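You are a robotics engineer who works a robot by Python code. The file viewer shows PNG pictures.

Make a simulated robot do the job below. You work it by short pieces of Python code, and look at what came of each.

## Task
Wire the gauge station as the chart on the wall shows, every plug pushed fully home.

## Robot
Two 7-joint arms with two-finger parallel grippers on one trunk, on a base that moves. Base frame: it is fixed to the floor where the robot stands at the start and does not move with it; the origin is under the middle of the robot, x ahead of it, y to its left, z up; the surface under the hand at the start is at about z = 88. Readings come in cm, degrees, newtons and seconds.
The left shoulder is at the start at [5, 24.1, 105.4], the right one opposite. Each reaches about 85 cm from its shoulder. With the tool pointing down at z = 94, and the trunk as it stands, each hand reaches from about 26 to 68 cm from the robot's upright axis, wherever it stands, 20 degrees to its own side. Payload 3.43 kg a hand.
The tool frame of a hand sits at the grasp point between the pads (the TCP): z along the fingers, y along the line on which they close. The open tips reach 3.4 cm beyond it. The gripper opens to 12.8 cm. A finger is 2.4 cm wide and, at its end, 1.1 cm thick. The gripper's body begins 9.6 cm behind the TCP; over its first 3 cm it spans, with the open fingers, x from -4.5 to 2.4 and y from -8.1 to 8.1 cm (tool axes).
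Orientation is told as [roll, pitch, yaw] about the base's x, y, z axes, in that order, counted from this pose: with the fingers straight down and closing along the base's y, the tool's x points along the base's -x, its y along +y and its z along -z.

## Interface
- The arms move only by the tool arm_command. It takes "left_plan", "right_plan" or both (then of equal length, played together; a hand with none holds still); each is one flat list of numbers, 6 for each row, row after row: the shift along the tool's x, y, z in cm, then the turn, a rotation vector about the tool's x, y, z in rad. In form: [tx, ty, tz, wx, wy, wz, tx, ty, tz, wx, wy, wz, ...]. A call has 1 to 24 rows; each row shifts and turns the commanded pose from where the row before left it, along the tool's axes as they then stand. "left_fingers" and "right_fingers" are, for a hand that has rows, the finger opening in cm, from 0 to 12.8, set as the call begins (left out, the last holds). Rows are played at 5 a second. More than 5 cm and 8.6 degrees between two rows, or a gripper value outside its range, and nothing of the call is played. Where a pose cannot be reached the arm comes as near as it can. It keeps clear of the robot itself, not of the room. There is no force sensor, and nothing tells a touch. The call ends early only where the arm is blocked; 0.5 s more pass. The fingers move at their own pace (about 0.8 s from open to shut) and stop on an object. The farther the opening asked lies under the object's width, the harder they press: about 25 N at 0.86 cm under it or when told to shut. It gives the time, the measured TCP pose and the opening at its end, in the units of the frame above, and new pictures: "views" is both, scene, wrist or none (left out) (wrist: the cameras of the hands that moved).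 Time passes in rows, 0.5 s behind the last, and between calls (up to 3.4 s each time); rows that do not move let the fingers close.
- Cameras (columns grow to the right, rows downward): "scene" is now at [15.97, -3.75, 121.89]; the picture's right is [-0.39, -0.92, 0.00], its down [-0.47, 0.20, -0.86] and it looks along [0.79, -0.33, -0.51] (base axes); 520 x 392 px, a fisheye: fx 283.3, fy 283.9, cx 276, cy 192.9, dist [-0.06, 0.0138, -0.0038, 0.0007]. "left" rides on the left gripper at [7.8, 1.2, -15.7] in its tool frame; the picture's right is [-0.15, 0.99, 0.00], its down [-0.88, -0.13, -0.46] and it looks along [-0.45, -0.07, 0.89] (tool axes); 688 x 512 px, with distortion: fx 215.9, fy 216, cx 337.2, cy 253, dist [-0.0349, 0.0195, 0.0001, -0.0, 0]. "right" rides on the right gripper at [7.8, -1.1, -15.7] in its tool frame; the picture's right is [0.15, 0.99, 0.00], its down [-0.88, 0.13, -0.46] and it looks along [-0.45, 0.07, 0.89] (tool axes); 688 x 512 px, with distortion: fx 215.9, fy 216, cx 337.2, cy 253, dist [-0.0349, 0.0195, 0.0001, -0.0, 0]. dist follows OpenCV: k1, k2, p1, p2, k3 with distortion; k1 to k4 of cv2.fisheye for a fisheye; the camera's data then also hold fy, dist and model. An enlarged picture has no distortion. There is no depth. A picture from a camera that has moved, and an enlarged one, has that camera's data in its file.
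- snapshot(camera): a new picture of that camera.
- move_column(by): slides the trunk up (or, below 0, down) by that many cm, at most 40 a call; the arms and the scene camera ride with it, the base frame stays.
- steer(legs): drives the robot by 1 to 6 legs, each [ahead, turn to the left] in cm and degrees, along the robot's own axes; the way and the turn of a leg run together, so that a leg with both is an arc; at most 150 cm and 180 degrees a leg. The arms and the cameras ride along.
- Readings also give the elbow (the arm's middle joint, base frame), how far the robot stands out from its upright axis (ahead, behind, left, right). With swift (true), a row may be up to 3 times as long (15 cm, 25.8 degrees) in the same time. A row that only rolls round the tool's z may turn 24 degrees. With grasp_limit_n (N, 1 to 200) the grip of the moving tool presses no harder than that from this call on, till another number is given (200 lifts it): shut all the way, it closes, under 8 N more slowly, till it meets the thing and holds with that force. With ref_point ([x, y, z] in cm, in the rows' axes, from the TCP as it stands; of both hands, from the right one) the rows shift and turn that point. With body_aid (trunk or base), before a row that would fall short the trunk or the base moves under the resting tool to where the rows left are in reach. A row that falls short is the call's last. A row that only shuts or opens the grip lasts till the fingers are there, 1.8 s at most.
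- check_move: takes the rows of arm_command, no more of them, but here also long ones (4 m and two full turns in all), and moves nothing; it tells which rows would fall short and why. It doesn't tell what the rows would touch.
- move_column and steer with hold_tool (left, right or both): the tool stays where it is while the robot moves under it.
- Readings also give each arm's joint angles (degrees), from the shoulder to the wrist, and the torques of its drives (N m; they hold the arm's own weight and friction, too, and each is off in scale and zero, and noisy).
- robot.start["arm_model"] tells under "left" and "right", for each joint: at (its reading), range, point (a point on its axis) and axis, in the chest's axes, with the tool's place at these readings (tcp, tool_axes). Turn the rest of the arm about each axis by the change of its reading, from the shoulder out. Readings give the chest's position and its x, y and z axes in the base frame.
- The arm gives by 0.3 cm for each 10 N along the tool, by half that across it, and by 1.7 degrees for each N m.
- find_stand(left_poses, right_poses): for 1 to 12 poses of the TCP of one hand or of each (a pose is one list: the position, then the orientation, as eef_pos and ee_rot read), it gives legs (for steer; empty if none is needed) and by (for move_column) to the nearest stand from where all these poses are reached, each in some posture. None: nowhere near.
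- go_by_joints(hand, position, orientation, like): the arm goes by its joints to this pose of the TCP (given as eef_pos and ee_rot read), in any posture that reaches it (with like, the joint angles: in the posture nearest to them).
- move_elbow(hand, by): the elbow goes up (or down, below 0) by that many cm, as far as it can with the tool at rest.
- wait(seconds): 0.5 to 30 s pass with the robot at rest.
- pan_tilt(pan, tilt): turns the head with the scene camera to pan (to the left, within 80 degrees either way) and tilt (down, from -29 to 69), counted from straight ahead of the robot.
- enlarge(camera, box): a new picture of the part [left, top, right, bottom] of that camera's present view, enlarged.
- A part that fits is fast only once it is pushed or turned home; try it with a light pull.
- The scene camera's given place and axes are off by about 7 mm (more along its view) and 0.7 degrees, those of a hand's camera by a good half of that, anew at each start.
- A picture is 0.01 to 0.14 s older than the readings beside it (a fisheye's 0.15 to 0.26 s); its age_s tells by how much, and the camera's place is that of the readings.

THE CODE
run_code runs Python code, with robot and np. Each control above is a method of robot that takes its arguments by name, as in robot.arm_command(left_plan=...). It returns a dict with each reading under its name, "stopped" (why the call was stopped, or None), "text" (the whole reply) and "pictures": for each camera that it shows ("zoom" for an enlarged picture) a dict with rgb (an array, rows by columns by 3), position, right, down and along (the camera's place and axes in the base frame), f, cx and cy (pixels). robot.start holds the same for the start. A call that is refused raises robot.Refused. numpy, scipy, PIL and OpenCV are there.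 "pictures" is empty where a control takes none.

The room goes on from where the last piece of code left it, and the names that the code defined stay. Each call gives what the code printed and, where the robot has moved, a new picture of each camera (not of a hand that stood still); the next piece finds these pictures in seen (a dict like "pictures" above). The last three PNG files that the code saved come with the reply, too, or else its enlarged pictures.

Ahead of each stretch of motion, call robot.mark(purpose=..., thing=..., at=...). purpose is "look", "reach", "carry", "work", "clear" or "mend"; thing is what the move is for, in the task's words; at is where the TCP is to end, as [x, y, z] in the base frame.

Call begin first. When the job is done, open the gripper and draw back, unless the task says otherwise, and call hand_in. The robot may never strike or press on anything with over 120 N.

Request:
begin()

```text
The code runs in /workdir/runs/start0.
t: 0.0
left_eef_pos: [33.58, 16.32, 107.44]
left_ee_rot: [0.0, 0.0, -0.1]
left_opening: 12.8
left_joint angles: [128.8, 41.4, -86.1, 108.1, 128.3, -107.2, 73.8]
left_joint torques: [10.02, -1.75, 4.57, -2.94, -0.04, -0.02, -0.03]
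left_elbow: [23.89, 43.22, 120.67]
right_eef_pos: [24.0, -57.17, 102.82]
right_ee_rot: [-0.1, 0.1, 0.0]
right_opening: 12.81
right_joint angles: [115.8, 5.9, 70.4, 96.6, 61.9, 102.0, 70.0]
right_joint torques: [12.68, -3.97, -3.95, -2.69, -0.04, -0.07, -0.04]
right_elbow: [32.35, -29.46, 118.98]
trunk travel left (down, up): [-22.5, 17.6]
robot x, y, heading: [0.03, 0.18, -0.0]
stands out: [39.1, 28.0, 49.1, 65.3]
chest position: [-0.06, 0.06, 105.37]
chest axes: [[1.0, 0.0, 0.0], [0.0, 1.0, 0.0], [0.0, 0.0, 1.0]]
head pan, tilt: [-22.7, 30.7]
at 0 s; pictures: scene, right, left
```

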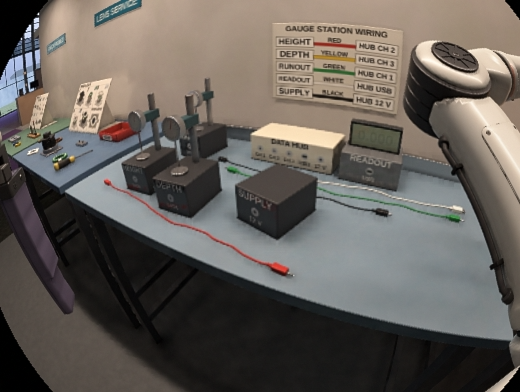

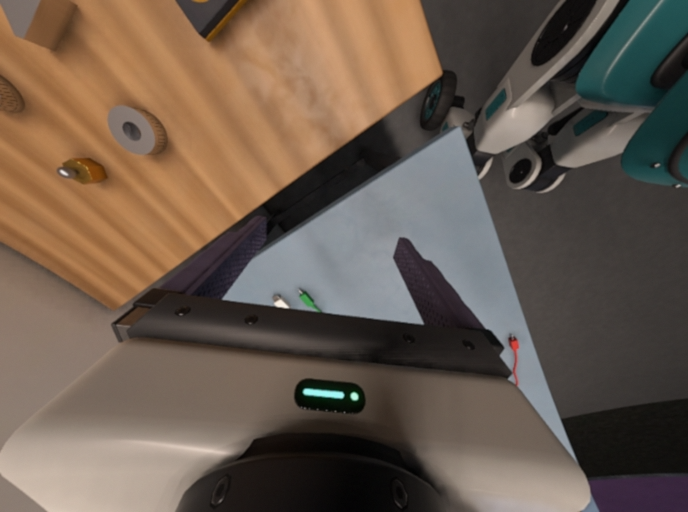

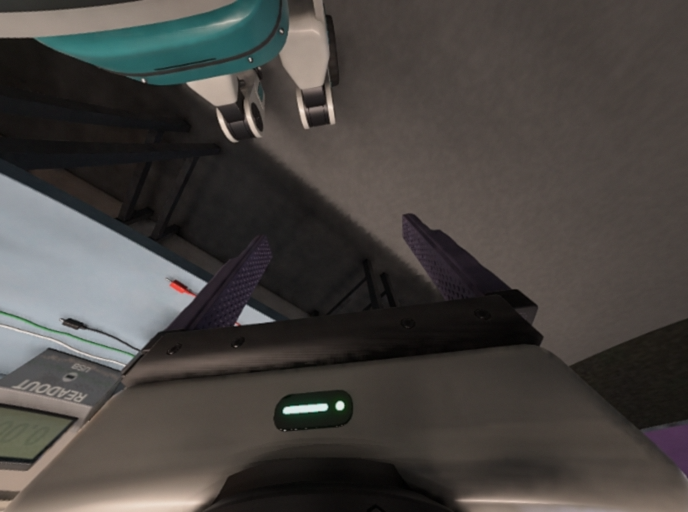

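```python
from PIL import Image
print(robot.start.keys())
print(robot.start['pictures']['scene'].keys())
def save(p,name,scale=1):
    im=Image.fromarray(p['rgb'] if isinstance(p,dict) else p)
    if scale!=1: im=im.resize((int(im.width*scale),int(im.height*scale)),Image.LANCZOS)
    im.save(name)
r=robot.enlarge(camera='scene',box=[265,15,415,125]); save(r['pictures']['zoom'],'a.png')
print({k:v for k,v in r['pictures']['zoom'].items() if k!='rgb'}, r['pictures']['zoom']['rgb'].shape)
r=robot.enlarge(camera='scene',box=[90,70,260,240]); save(r['pictures']['zoom'],'b.png')
r=robot.enlarge(camera='scene',box=[210,100,480,300]); save(r['pictures']['zoom'],'c.png')
print(robot.start['arm_model'])
print({k:v for k,v in robot.start['pictures']['scene'].items() if k!='rgb'})
```

```text
dict_keys(['stopped', 'text', 't', 'left_eef_pos', 'left_ee_rot', 'left_opening', 'left_joint angles', 'left_joint torques', 'left_elbow', 'right_eef_pos', 'right_ee_rot', 'right_opening', 'right_joint angles', 'right_joint torques', 'right_elbow', 'trunk travel left (down, up)', 'robot x, y, heading', 'stands out', 'chest position', 'chest axes', 'head pan, tilt', 'pictures', 'arm_model'])
dict_keys(['position', 'right', 'down', 'along', 'f', 'cx', 'cy', 'fy', 'dist', 'model', 'age_s', 'rgb'])
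{'position': array([ 15.97,  -3.75, 121.89]), 'right': array([-0.3862, -0.9224,  0.    ]), 'down': array([-0.4703,  0.1969, -0.8602]), 'along': array([ 0.7935, -0.3322, -0.5099]), 'f': 728.4, 'cx': 33.6, 'cy': 659.5, 'age_s': 0.208} (520, 520, 3)
{'left': {'at': [128.79, 41.36, -86.13, 108.1, 128.27, -107.23, 73.81], 'range': [[-66.0, 170.0], [-23.0, 147.0], [-147.0, 147.0], [2.0, 144.0], [-164.0, 164.0], [-115.0, 115.0], [-172.0, 172.0]], 'point': [[5.0, 17.68, 0.0], [5.0, 24.12, 0.0], [10.44, 30.26, 4.37], [24.08, 43.1, 15.51], [28.04, 35.09, 19.54], [33.48, 16.38, 25.58], [33.48, 16.38, 20.08]], 'axis': [[0.0, -1.0, 0.0], [-0.6264, 0.0, 0.7795], [-0.585, -0.6608, -0.4701], [0.6597, -0.0506, -0.7498], [-0.2666, 0.9171, -0.2965], [-0.9602, -0.2792, 0.0], [-0.0001, 0.0003, 1.0]], 'slides': [False, False, False, False, False, False, False], 'tcp': [33.49, 16.38, 1.98], 'tool_axes': [[-1.0, -0.0003, -0.0001], [-0.0003, 1.0, -0.0003], [0.0001, -0.0003, -1.0]]}, 'right': {'at': [115.83, 5.9, 70.44, 96.63, 61.93, 101.95, 69.97], 'range': [[-66.0, 170.0], [-23.0, 147.0], [-147.0, 147.0], [2.0, 144.0], [-164.0, 164.0], [-115.0, 115.0], [-172.0, 172.0]], 'point': [[5.0, -17.67, 0.0], [5.0, -24.11, 0.0], [13.33, -25.07, 4.03], [32.29, -29.17, 13.95], [30.8, -38.42, 16.86], [23.97, -57.17, 21.09], [23.97, -57.17, 15.59]], 'axis': [[0.0, -1.0, 0.0], [0.4357, 0.0, -0.9001], [0.8953, -0.1027, 0.4334], [0.3796, -0.333, -0.8632], [-0.3348, -0.9192, 0.2073], [0.9396, -0.3423, 0.0001], [0.0, -0.0003, -1.0]], 'slides': [False, False, False, False, False, False, False], 'tcp': [23.97, -57.18, -2.51], 'tool_axes': [[-1.0, -0.0002, 0.0], [-0.0002, 1.0, -0.0003], [0.0, -0.0003, -1.0]]}}
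{'position': array([ 15.97,  -3.75, 121.89]), 'right': array([-0.3862, -0.9224,  0.    ]), 'down': array([-0.4703,  0.1969, -0.8602]), 'along': array([ 0.7935, -0.3322, -0.5099]), 'f': 283.3, 'cx': 276.0, 'cy': 192.9, 'fy': 283.9, 'dist': array([-0.06  ,  0.0138, -0.0038,  0.0007]), 'model': 'fisheye', 'age_s': 0.208}
at 0 s; pictures: a.png, b.png, c.png
```

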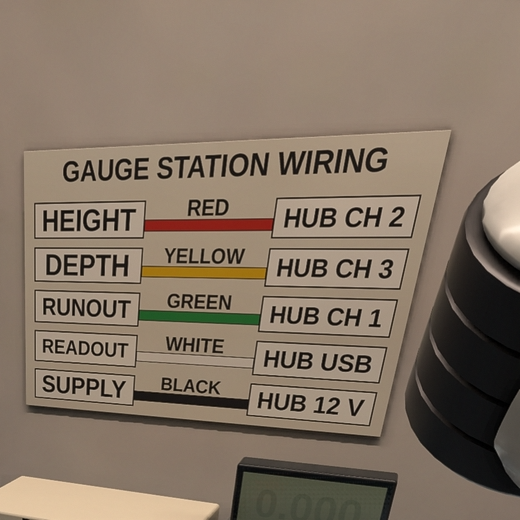

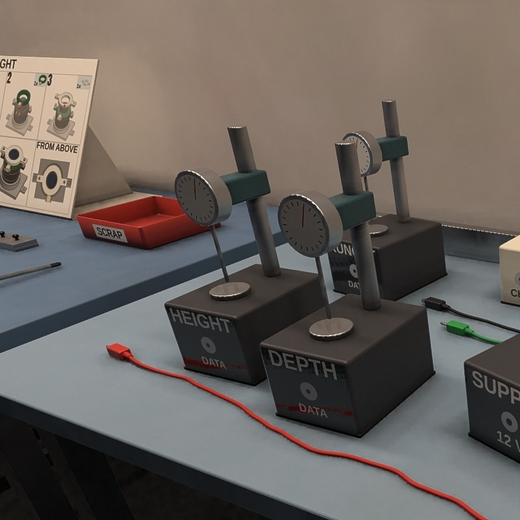

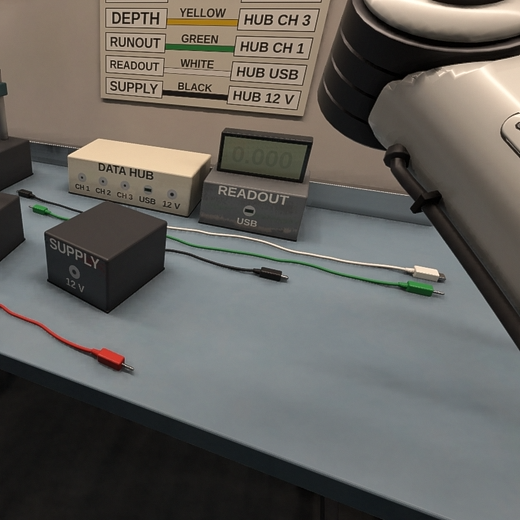

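```python
r=robot.enlarge(camera='scene',box=[190,110,300,220]); save(r['pictures']['zoom'],'a.png',1.6)
r=robot.enlarge(camera='scene',box=[250,110,410,210]); save(r['pictures']['zoom'],'b.png',1.6)
save(robot.start['pictures']['scene'],'c.png',2.5)
```

```text
at 0 s; pictures: a.png, b.png, c.png
```

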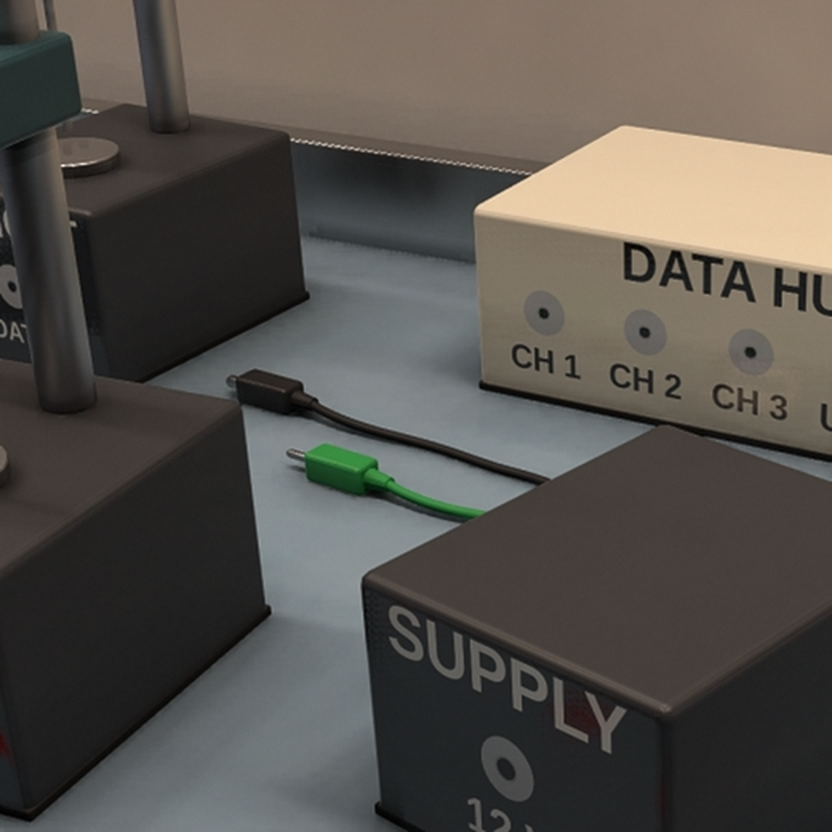

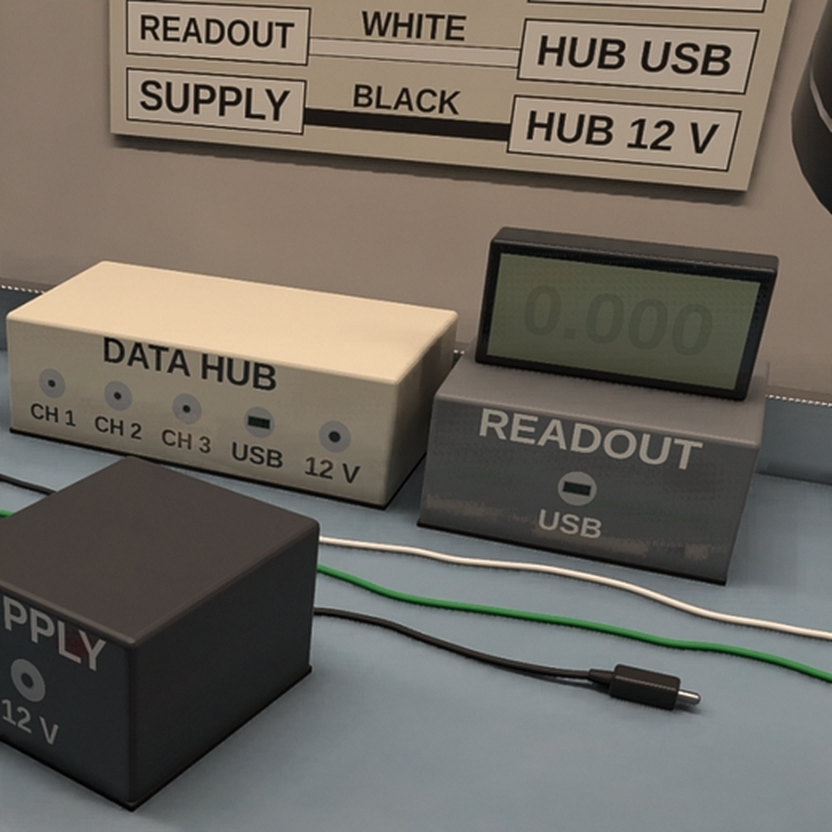

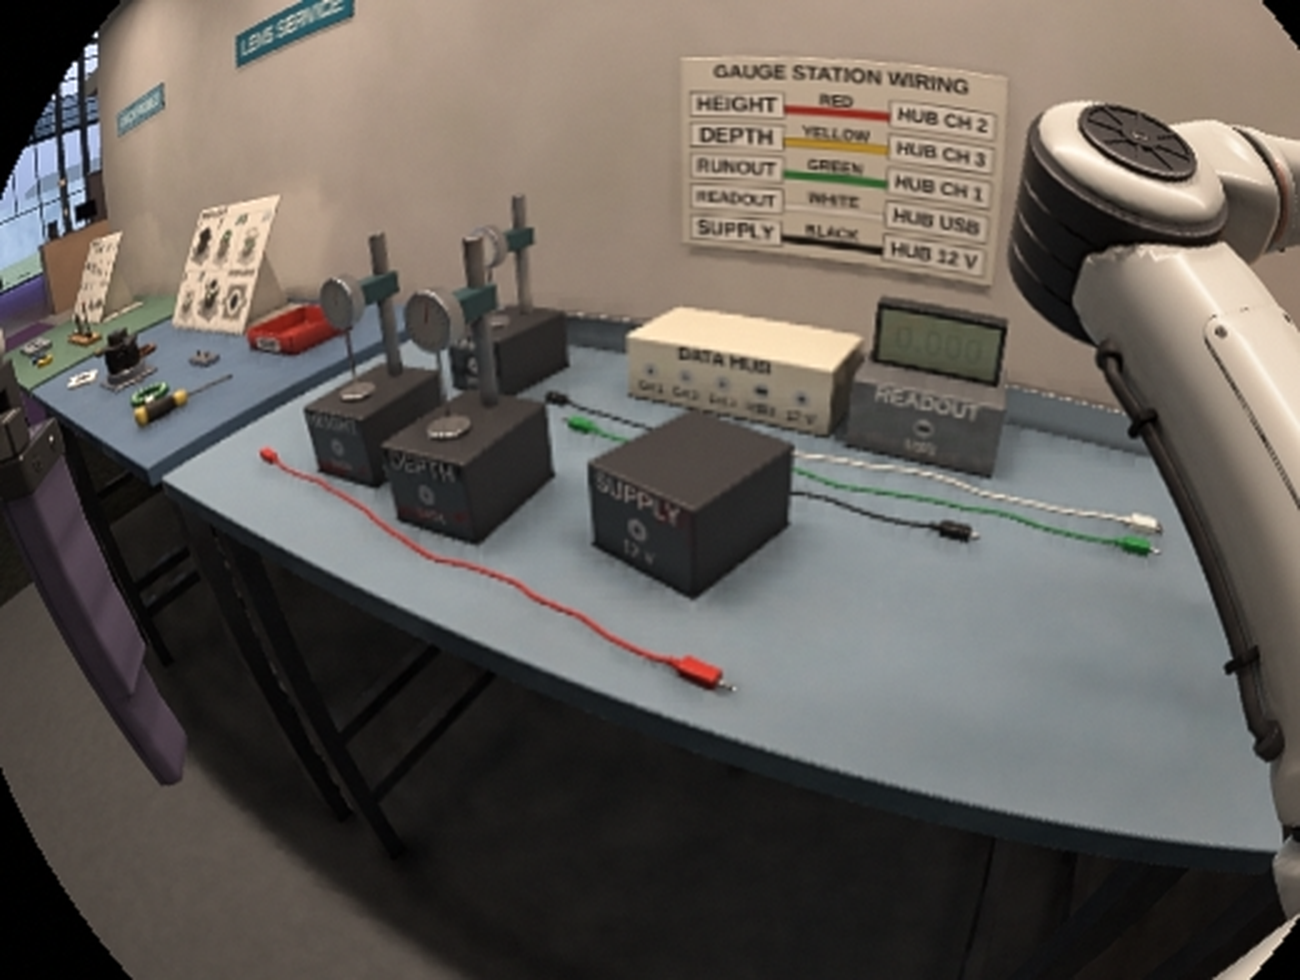

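```python
import cv2
from scipy.spatial.transform import Rotation as Rot
np.set_printoptions(precision=2,suppress=True,linewidth=160)
def ray(p,u,v):
    f=p['f']; fy=p.get('fy',f)
    K=np.array([[f,0,p['cx']],[0,fy,p['cy']],[0,0,1.]])
    pt=np.array([[[u,v]]],float)
    if 'dist' in p and p.get('model')=='fisheye':
        x,y=cv2.fisheye.undistortPoints(pt,K,np.array(p['dist'],float))[0,0]
    elif 'dist' in p:
        x,y=cv2.undistortPointsIter(pt,K,np.array(p['dist'],float),None,None,(3,100,1e-9))[0,0]
    else:
        x,y=(u-p['cx'])/f,(v-p['cy'])/fy
    d=x*np.array(p['right'])+y*np.array(p['down'])+np.array(p['along'])
    return np.array(p['position'],float),d/np.linalg.norm(d)
def onz(p,u,v,z):
    o,d=ray(p,u,v); return o+d*(z-o[2])/d[2]
def proj(p,X):
    X=np.atleast_2d(np.array(X,float))-p['position']
    c=np.stack([X@p['right'],X@p['down'],X@p['along']],1)
    f=p['f']; fy=p.get('fy',f)
    K=np.array([[f,0,p['cx']],[0,fy,p['cy']],[0,0,1.]])
    if 'dist' in p and p.get('model')=='fisheye':
        return cv2.fisheye.projectPoints(c[None],np.zeros(3),np.zeros(3),K,np.array(p['dist'],float))[0][0]
    d=np.array(p['dist'],float) if 'dist' in p else np.zeros(5)
    return cv2.projectPoints(c,np.zeros(3),np.zeros(3),K,d)[0][:,0]
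def tri(rs):
    A=np.zeros((3,3));b=np.zeros(3)
    for o,d in rs:
        M=np.eye(3)-np.outer(d,d);A+=M;b+=M@o
    X=np.linalg.solve(A,b)
    return X,[np.linalg.norm(np.cross(X-o,d)) for o,d in rs]
S0=robot.start['pictures']['scene'];L0=robot.start['pictures']['left'];R0=robot.start['pictures']['right']
for n,(u,v) in dict(corner=(165,478),edge1=(700,737),edge2=(1280,853),red1=(268,456),red2=(700,672),blk2=(955,531),grn2=(1135,546),wh2=(1143,523),blk1=(557,399),grn1=(582,426),
  supA=(592,545),supB=(693,596),supC=(790,523),depA=(398,518),depB=(476,541),depC=(553,473),heiA=(318,471),heiB=(377,486),hubA=(629,397),hubB=(828,436),roA=(848,442),roB=(994,476),runB=(499,399),runC=(569,365)).items():
    print(n,onz(S0,u/2.5,v/2.5,88))
print(tri([ray(S0,700/2.5,672/2.5),ray(L0,181,287),ray(R0,514,343)]))
print(tri([ray(S0,955/2.5,531/2.5),ray(L0,73,324)]))
print(tri([ray(S0,1135/2.5,546/2.5),ray(R0,306,298)]))
```

```text
corner [94.62 33.42 88.  ]
edge1 [ 40.71 -14.76  88.  ]
edge2 [ 11.11 -42.78  88.  ]
red1 [93.61 17.91 88.  ]
red2 [ 45.86 -16.98  88.  ]
blk2 [ 51.83 -44.24  88.  ]
grn2 [ 41.43 -60.28  88.  ]
wh2 [ 43.58 -64.96  88.  ]
blk1 [ 92.88 -18.66  88.  ]
grn1 [ 84.44 -19.56  88.  ]
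supA [ 62.49 -14.47  88.  ]
supB [ 53.33 -19.63  88.  ]
supC [ 59.03 -31.13  88.  ]
depA [73.16  1.54 88.  ]
depB [66.71 -5.21 88.  ]
depC [ 75.49 -14.2   88.  ]
heiA [86.56 10.61 88.  ]
heiB [80.22  3.57 88.  ]
hubA [ 89.82 -26.8   88.  ]
hubB [ 71.95 -43.26  88.  ]
roA [ 69.95 -44.54  88.  ]
roB [ 57.78 -55.19  88.  ]
runB [ 96.09 -11.99  88.  ]
runC [103.4  -22.74  88.  ]
(array([ 46.66, -17.22,  87.95]), [np.float64(0.5713671530861159), np.float64(0.052343190903538214), np.float64(0.5287438985760949)])
(array([ 52.14, -44.49,  88.11]), [np.float64(0.31471708081254623), np.float64(0.3147170808125667)])
(array([ 41.52, -60.24,  88.11]), [np.float64(0.14150609170978043), np.float64(0.14150609170976505)])
at 0 s; pictures: none, as the robot has not moved
```

```python
robot.mark(purpose="look",thing="gauge station and its cables",at=[24,-57.2,119.8])
r=robot.move_column(by=17); print(r['text'])
S1=robot.snapshot(camera='scene')['pictures']['scene']; L1=robot.snapshot(camera='left')['pictures']['left'];R1=robot.snapshot(camera='right')['pictures']['right']
save(S1,'a.png',2.5)
```

```text
t: 2.7
left_eef_pos: [33.54, 16.32, 124.32]
left_ee_rot: [0.0, 0.0, 0.0]
left_opening: 12.8
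left_joint angles: [128.7, 41.4, -86.0, 108.1, 128.2, -107.3, 73.9]
left_joint torques: [10.42, -1.89, 4.9, -2.9, 0.1, -0.09, -0.09]
left_elbow: [24.04, 43.08, 137.69]
right_eef_pos: [24.1, -57.17, 119.87]
right_ee_rot: [-0.1, 0.1, 0.0]
right_opening: 12.81
right_joint angles: [115.9, 5.9, 70.5, 96.6, 61.9, 101.9, 70.0]
right_joint torques: [13.34, -3.99, -4.23, -3.14, -0.11, 0.01, -0.01]
right_elbow: [32.33, -29.36, 136.36]
trunk travel left (down, up): [-39.5, 0.6]
robot x, y, heading: [0.03, 0.18, -0.0]
stands out: [39.1, 28.0, 49.1, 65.3]
chest position: [0.03, 0.03, 122.28]
chest axes: [[1.0, 0.0, -0.0001], [0.0, 1.0, 0.0], [0.0001, 0.0, 1.0]]
head pan, tilt: [-22.7, 30.7]
at 3 s; pictures: scene, right, left, a.png
```

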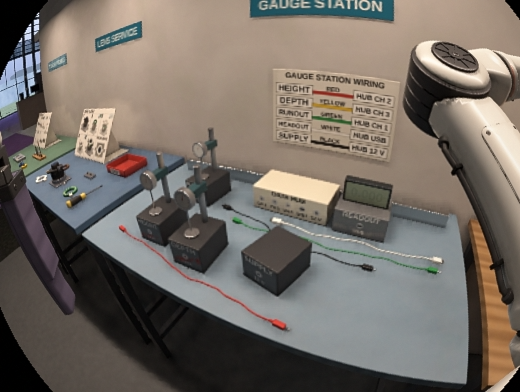

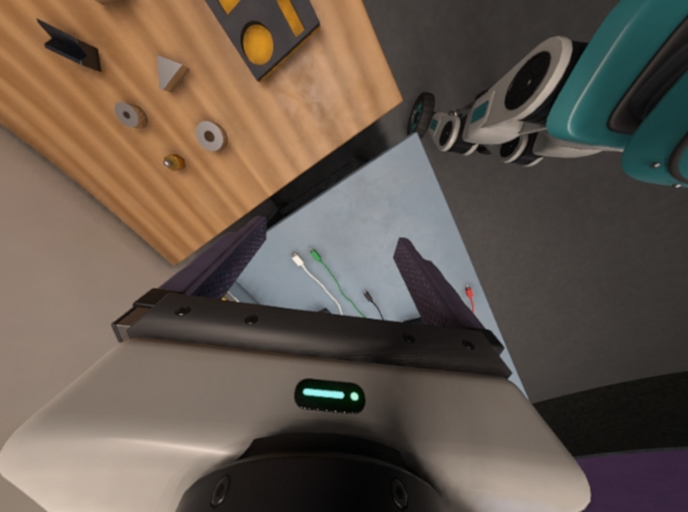

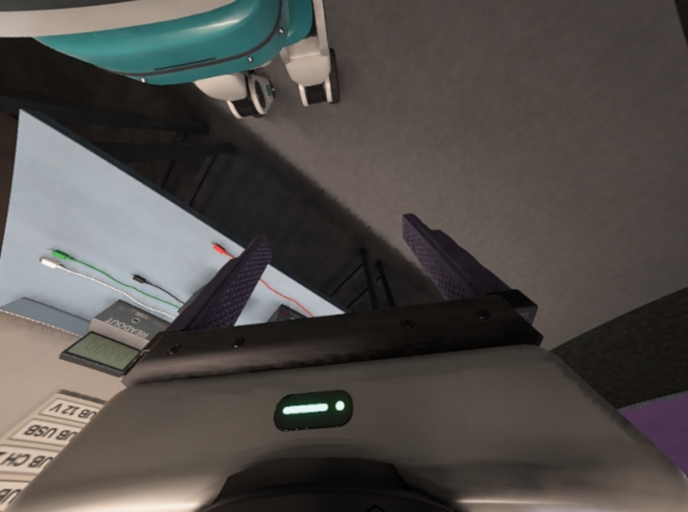

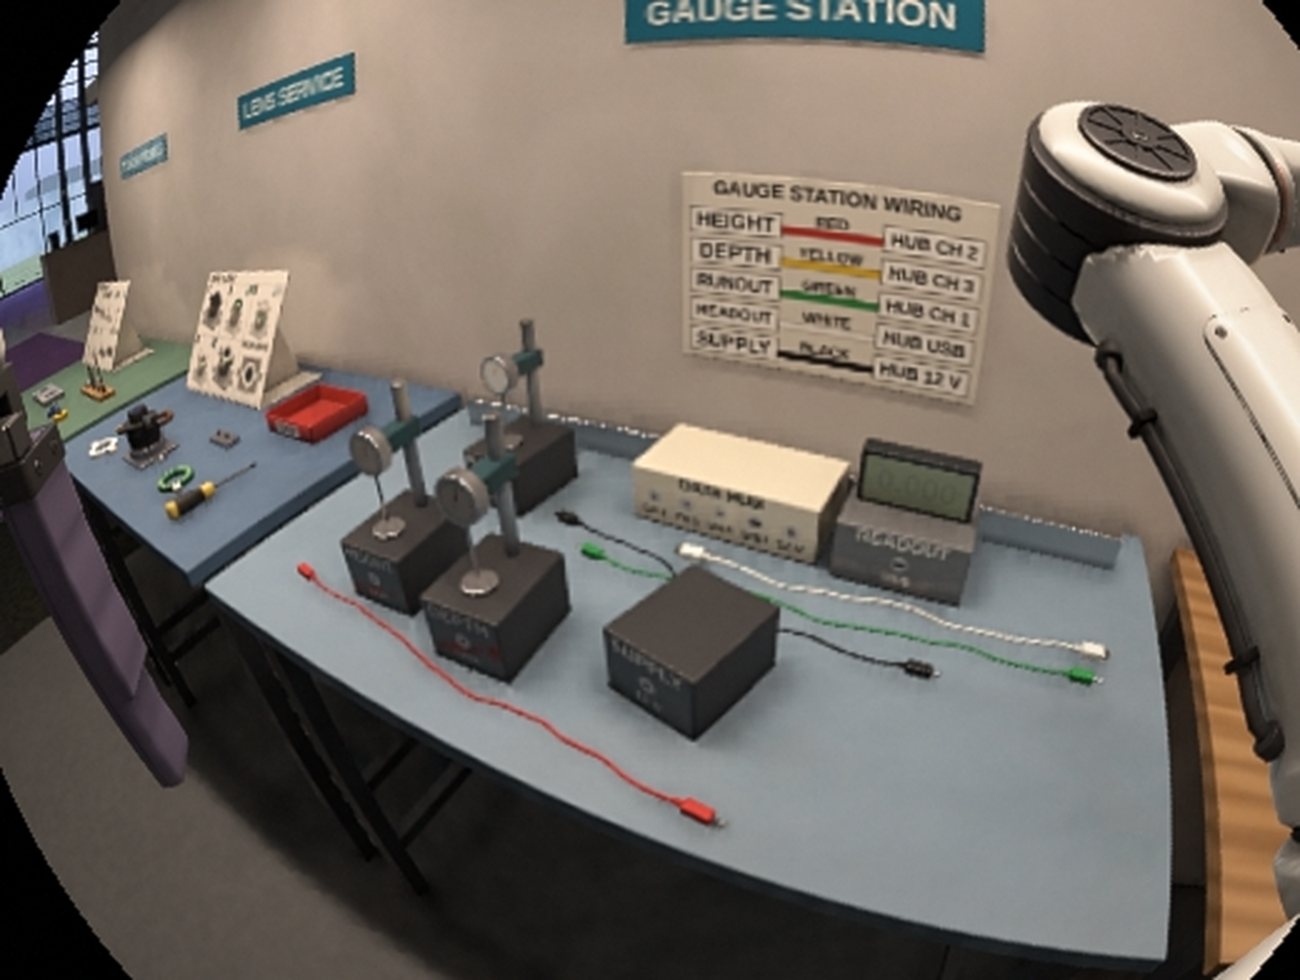

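```python
def zoom(cam,box,name=None,scale=1):
    p=robot.enlarge(camera=cam,box=[int(round(b)) for b in box])['pictures']['zoom']
    if name: save(p,name,scale)
    return p
Z1a=zoom('scene',[0,100,170,270],'a.png',1.8)
Z1b=zoom('scene',[110,120,270,280],'b.png',1.8)
Z1c=zoom('right',[0,0,420,300],'c.png',1.4)
```

```text
at 3 s; pictures: a.png, b.png, c.png
```

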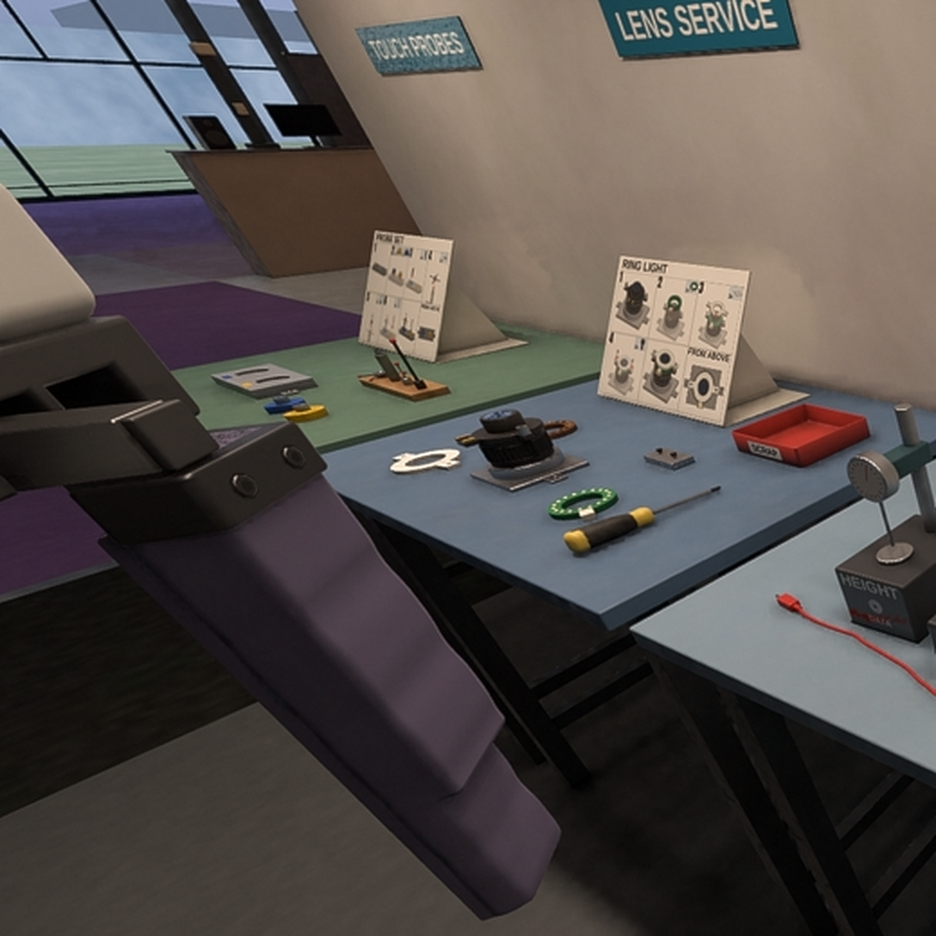

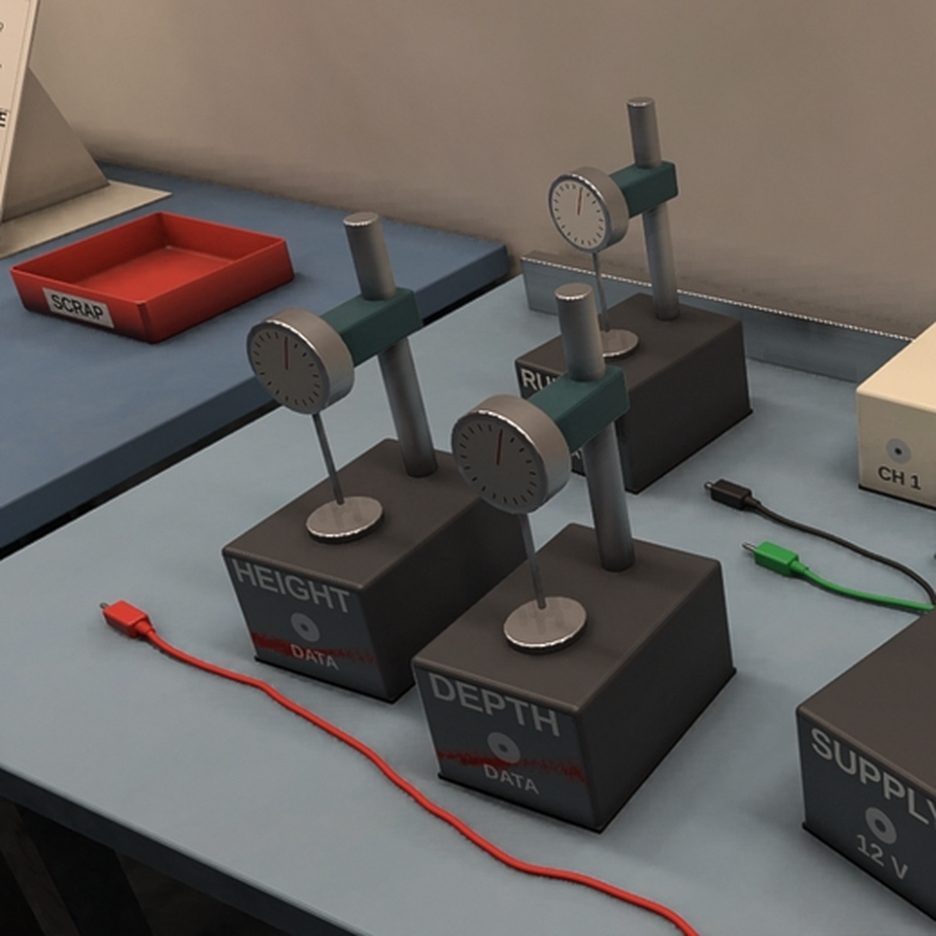

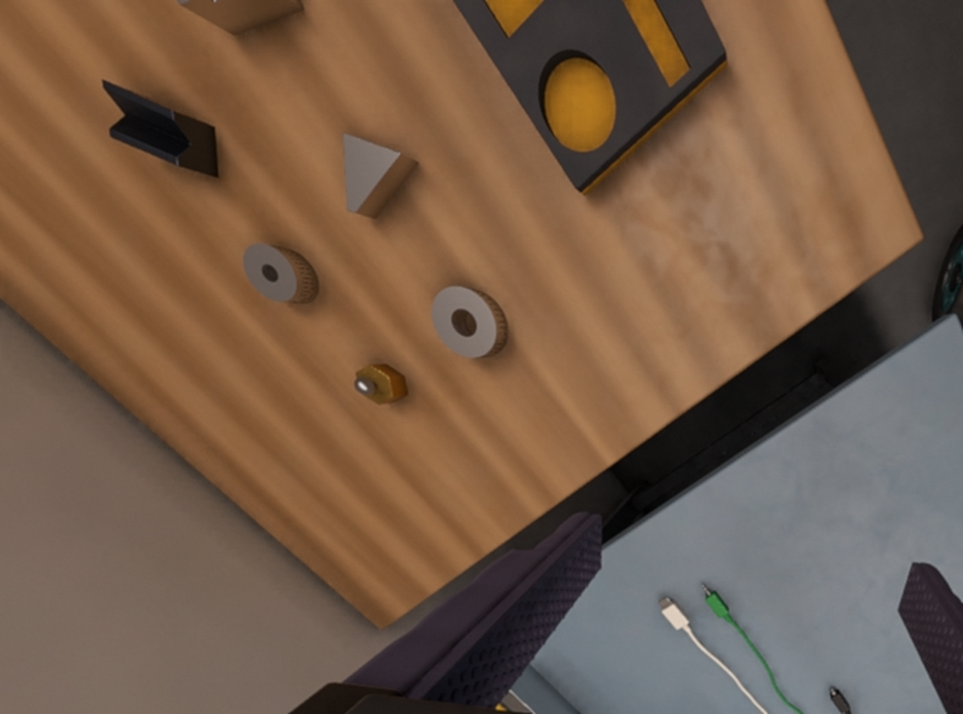

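```python
Z=zoom('right',[195,255,285,345],'a.png',1.4)
print(ray(R1,228,297))
Z1d=zoom('scene',[240,160,400,260],'b.png',1.8)
Z1e=zoom('left',[0,200,260,460],'c.png',1.4)
```

```text
(array([ 16.43, -58.39, 135.68]), array([ 0.62, -0.36, -0.7 ]))
at 3 s; pictures: a.png, b.png, c.png
```

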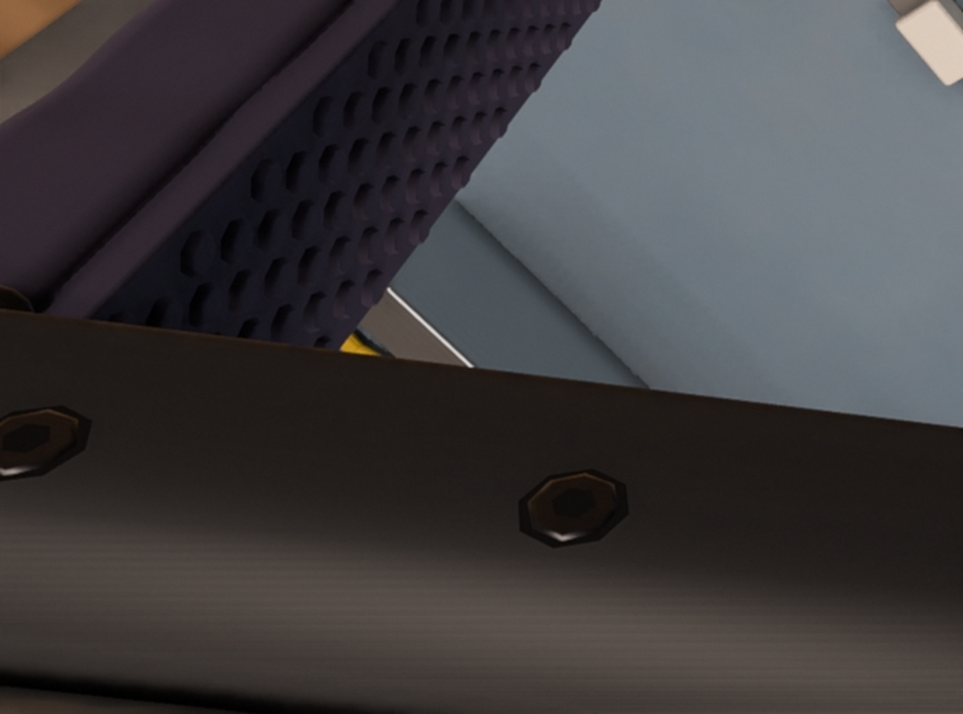

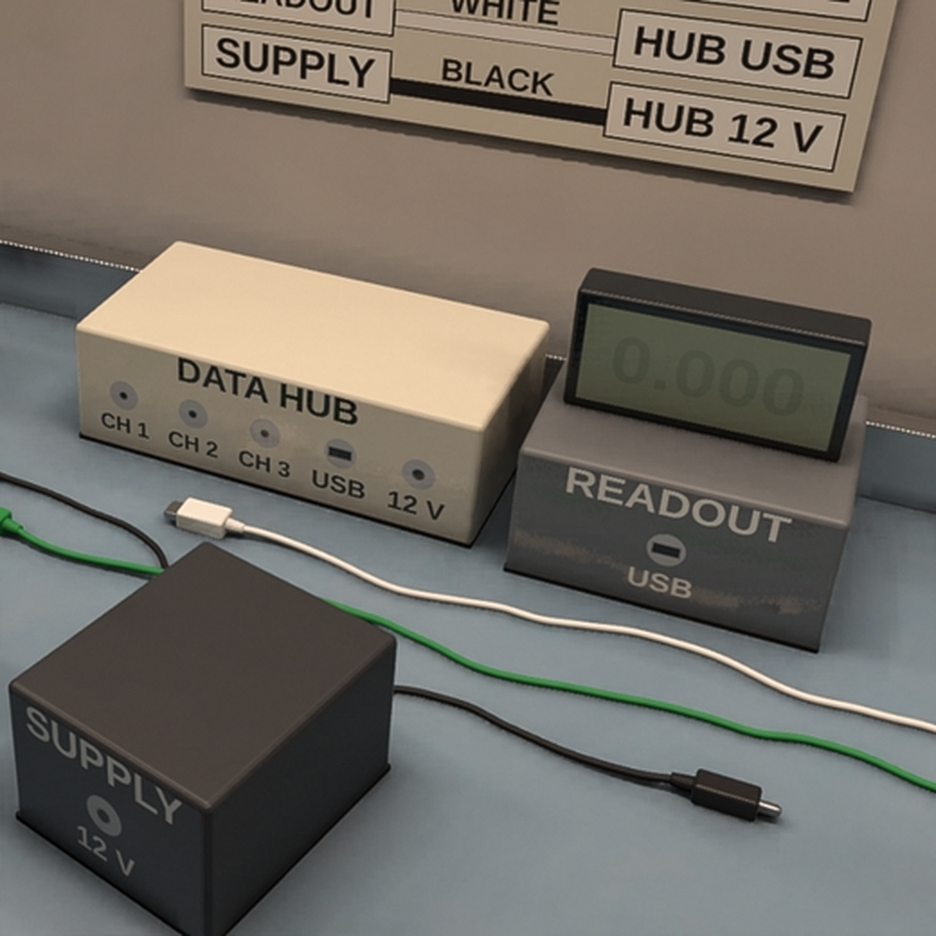

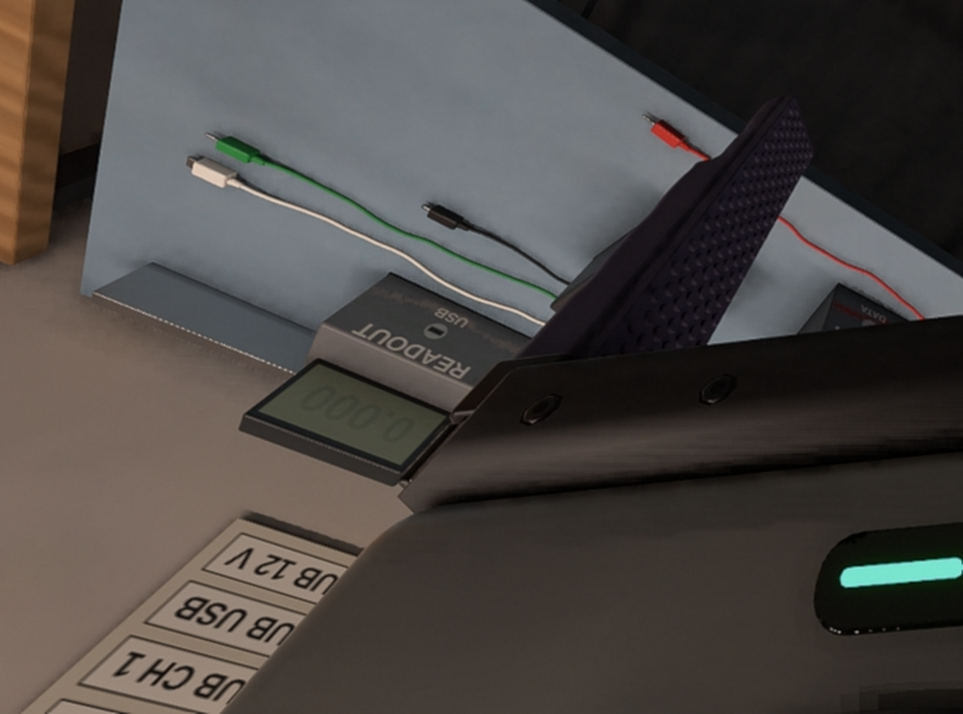

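```python
Z1f=zoom('scene',[380,180,480,290],'a.png',1.8)
Z1g=zoom('left',[0,240,120,360],'b.png',1.4)
Z1h=zoom('right',[160,220,280,320],'c.png',1.4)
```

```text
at 3 s; pictures: a.png, b.png, c.png
```

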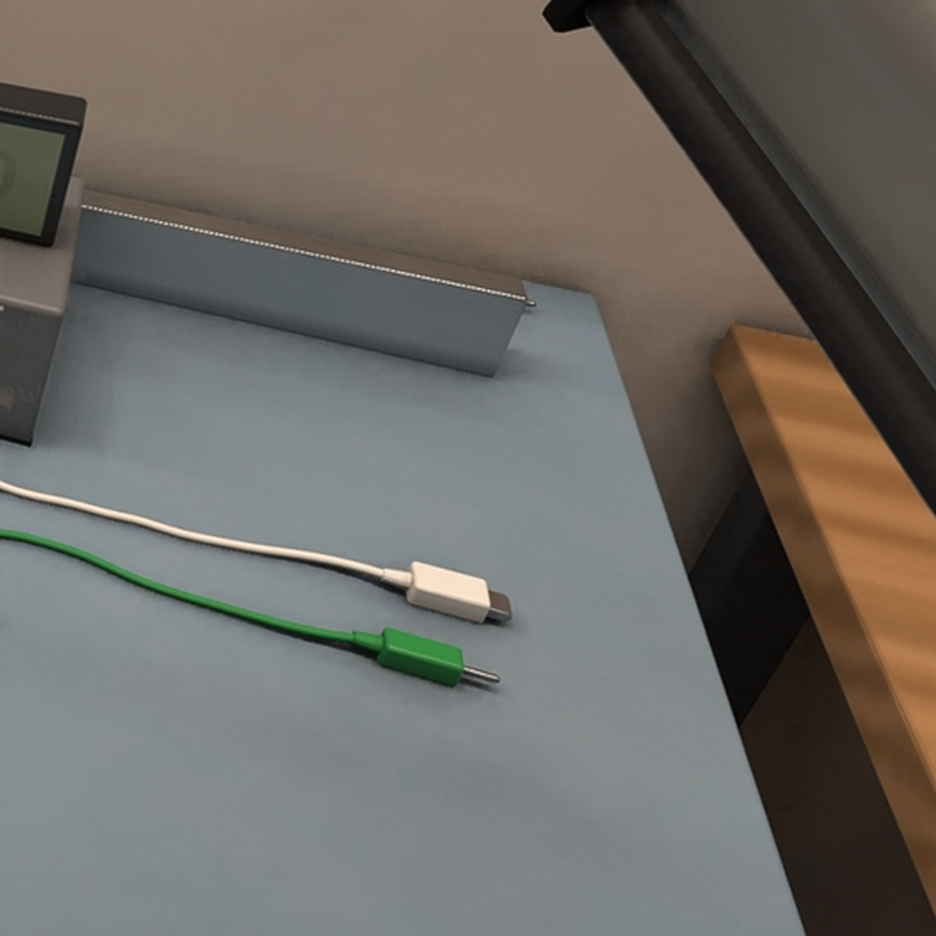

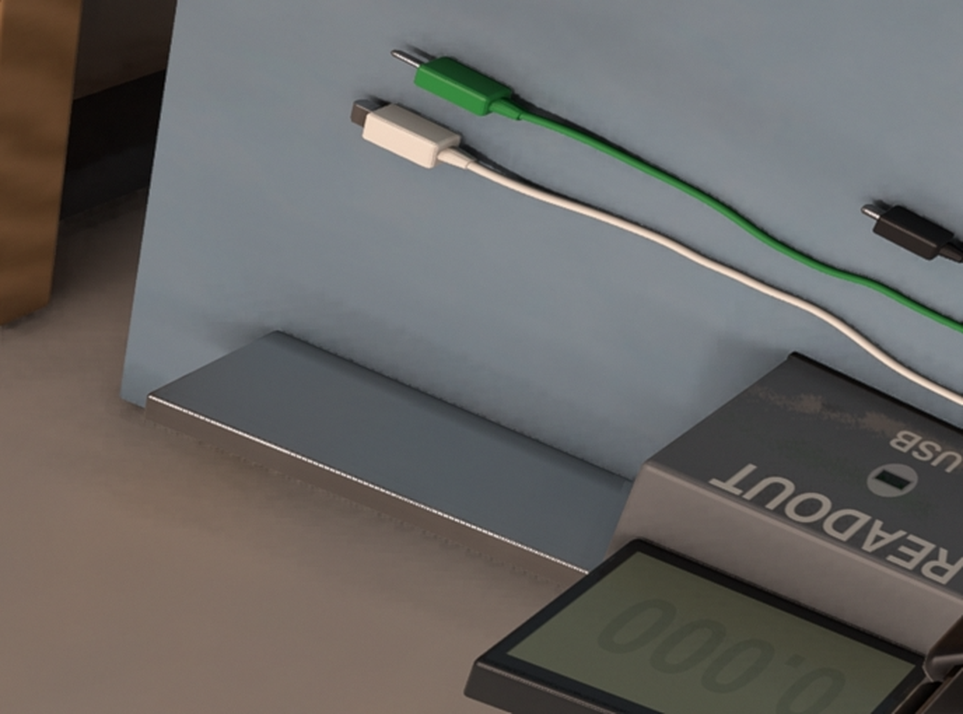

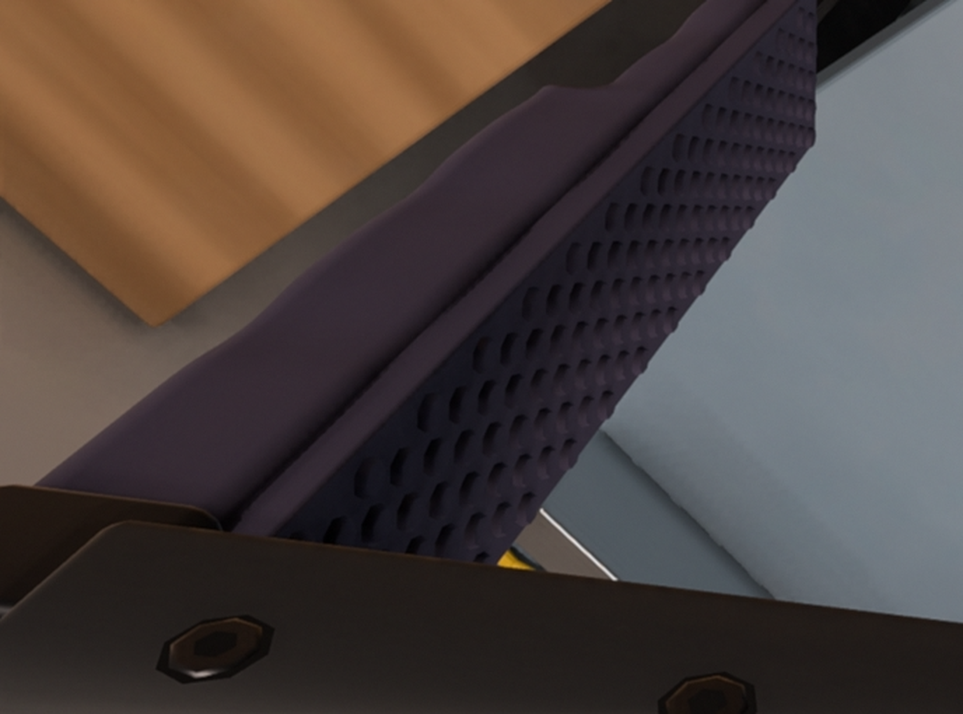

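```python
th=np.radians(-47.6); Fv=np.array([np.cos(th),np.sin(th),0]); Lv=np.array([-np.sin(th),np.cos(th),0]); Zv=np.array([0,0,1.])
B=np.stack([Fv,Lv,Zv])
def b(X): return B@np.array(X)
def w(x): return B.T@np.array(x,float)
def rs(p,u,v,s): return ray(p,(u+.5)/s-.5,(v+.5)/s-.5)
def oz(p,u,v,s,z):
    o,d=rs(p,u,v,s); return b(o+d*(z-o[2])/d[2])
def t2(*a):
    X,e=tri([rs(*x) for x in a]); return b(X),np.round(e,2)
print('upstand bottom',t2((Z1f,494,376,1.8),(Z1g,275,331,1.4)), oz(Z1f,494,376,1.8,88),oz(Z1g,275,331,1.4,88))
print('upstand top',t2((Z1f,528,299,1.8),(Z1g,149,395,1.4)))
print('upstand top back',t2((Z1f,523,280,1.8),(Z1g,145,420,1.4)))
print('bench back corner',oz(Z1f,594,294,1.8,88),oz(Z1g,121,399,1.4,88))
print('yellow pin',oz(Z1f,535,303,1.8,88.6),'yellow spot',oz(Z1h,515,560,1.4,89))
print('green pin',t2((Z1f,499,680,1.8),(Z1g,393,53,1.4)))
print('ro corner',t2((Z1f,31,443,1.8),(Z1g,793,353,1.4)))
print('ro top',t2((Z1f,62,312,1.8),(Z1g,644,463,1.4)))
print('disp top',t2((Z1f,82,123,1.8),(Z1g,474,662,1.4)))
for n,(u,v) in dict(heiA=(256,660),heiB=(391,702),depA=(439,776),depB=(600,831),depC=(736,671),runB=(633,492),runC=(752,412),supA=(803,827),hubA=(860,489)).items(): print(n,oz(Z1b,u,v,1.8,88))
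for n,(u,v) in dict(hubA=(79,437),hubB=(470,546),roA=(504,571),roB=(817,651),supA=(16,817),supC=(390,768)).items(): print(n,oz(Z1d,u,v,1.8,88))
for n,(u,v) in dict(cornerL=(205,587),cornerR=(1166,960),edge=(700,845)).items(): print(n,oz(S1,u,v,2.5,88))
```

```text
upstand bottom (array([ 94.62, -15.17,  88.09]), array([0.34, 0.34])) [ 94.15 -15.17  88.  ] [ 95.44 -15.42  88.  ]
upstand top (array([ 94.96, -15.25,  92.7 ]), array([0.32, 0.32]))
upstand top back (array([ 97.05, -15.33,  92.59]), array([0.38, 0.38]))
bench back corner [104.6 -21.   88. ] [105.97 -21.18  88.  ]
yellow pin [101.24 -17.64  88.6 ] yellow spot [101.02 -13.05  89.  ]
green pin (array([ 71.85, -12.68,  88.55]), array([0.39, 0.39]))
ro corner (array([79.44,  5.65, 88.05]), array([0.35, 0.35]))
ro top (array([79.51,  5.82, 95.74]), array([0.33, 0.33]))
disp top (array([ 84.63,   6.8 , 102.78]), array([0.31, 0.31]))
heiA [50.39 70.82 88.  ]
heiB [51.   61.23 88.  ]
depA [47.88 54.86 88.  ]
depB [48.38 45.07 88.  ]
depC [61.09 45.51 88.  ]
runB [73.56 61.93 88.  ]
runC [86.15 60.47 88.  ]
supA [52.78 36.2  88.  ]
hubA [80.37 48.12 88.  ]
hubA [80.43 48.3  88.  ]
hubB [79.92 23.7  88.  ]
roA [78.57 21.44 88.  ]
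roB [78.9   5.62 88.  ]
supA [52.79 36.26 88.  ]
supC [62.43 22.37 88.  ]
cornerL [38.9  93.16 88.  ]
cornerR [ 39.16 -21.1   88.  ]
edge [40.12 20.77 88.  ]
at 3 s; pictures: none, as the robot has not moved
```

```python
Za=zoom('left',[0,0,400,300],'a.png',1.4)
Zb=zoom('right',[380,0,688,240],'b.png',1.4)
Zc=zoom('scene',[265,55,415,205],'c.png',1.4)
print(t2((S0,681,58,2.5),(S1,682,172,2.5)))
print(t2((S0,990,284,2.5),(S1,974,403,2.5),(Z1e,238,517,1.4)))
print(t2((S0,689,250,2.5),(S1,687,357,2.5)))
```

```text
(array([104.  ,  52.62, 129.57]), array([0.06, 0.06]))
(array([104.18,   9.19, 102.6 ]), array([0.23, 0.11, 0.13]))
(array([106.02,  52.61, 100.69]), array([0.16, 0.16]))
at 3 s; pictures: a.png, b.png, c.png
```

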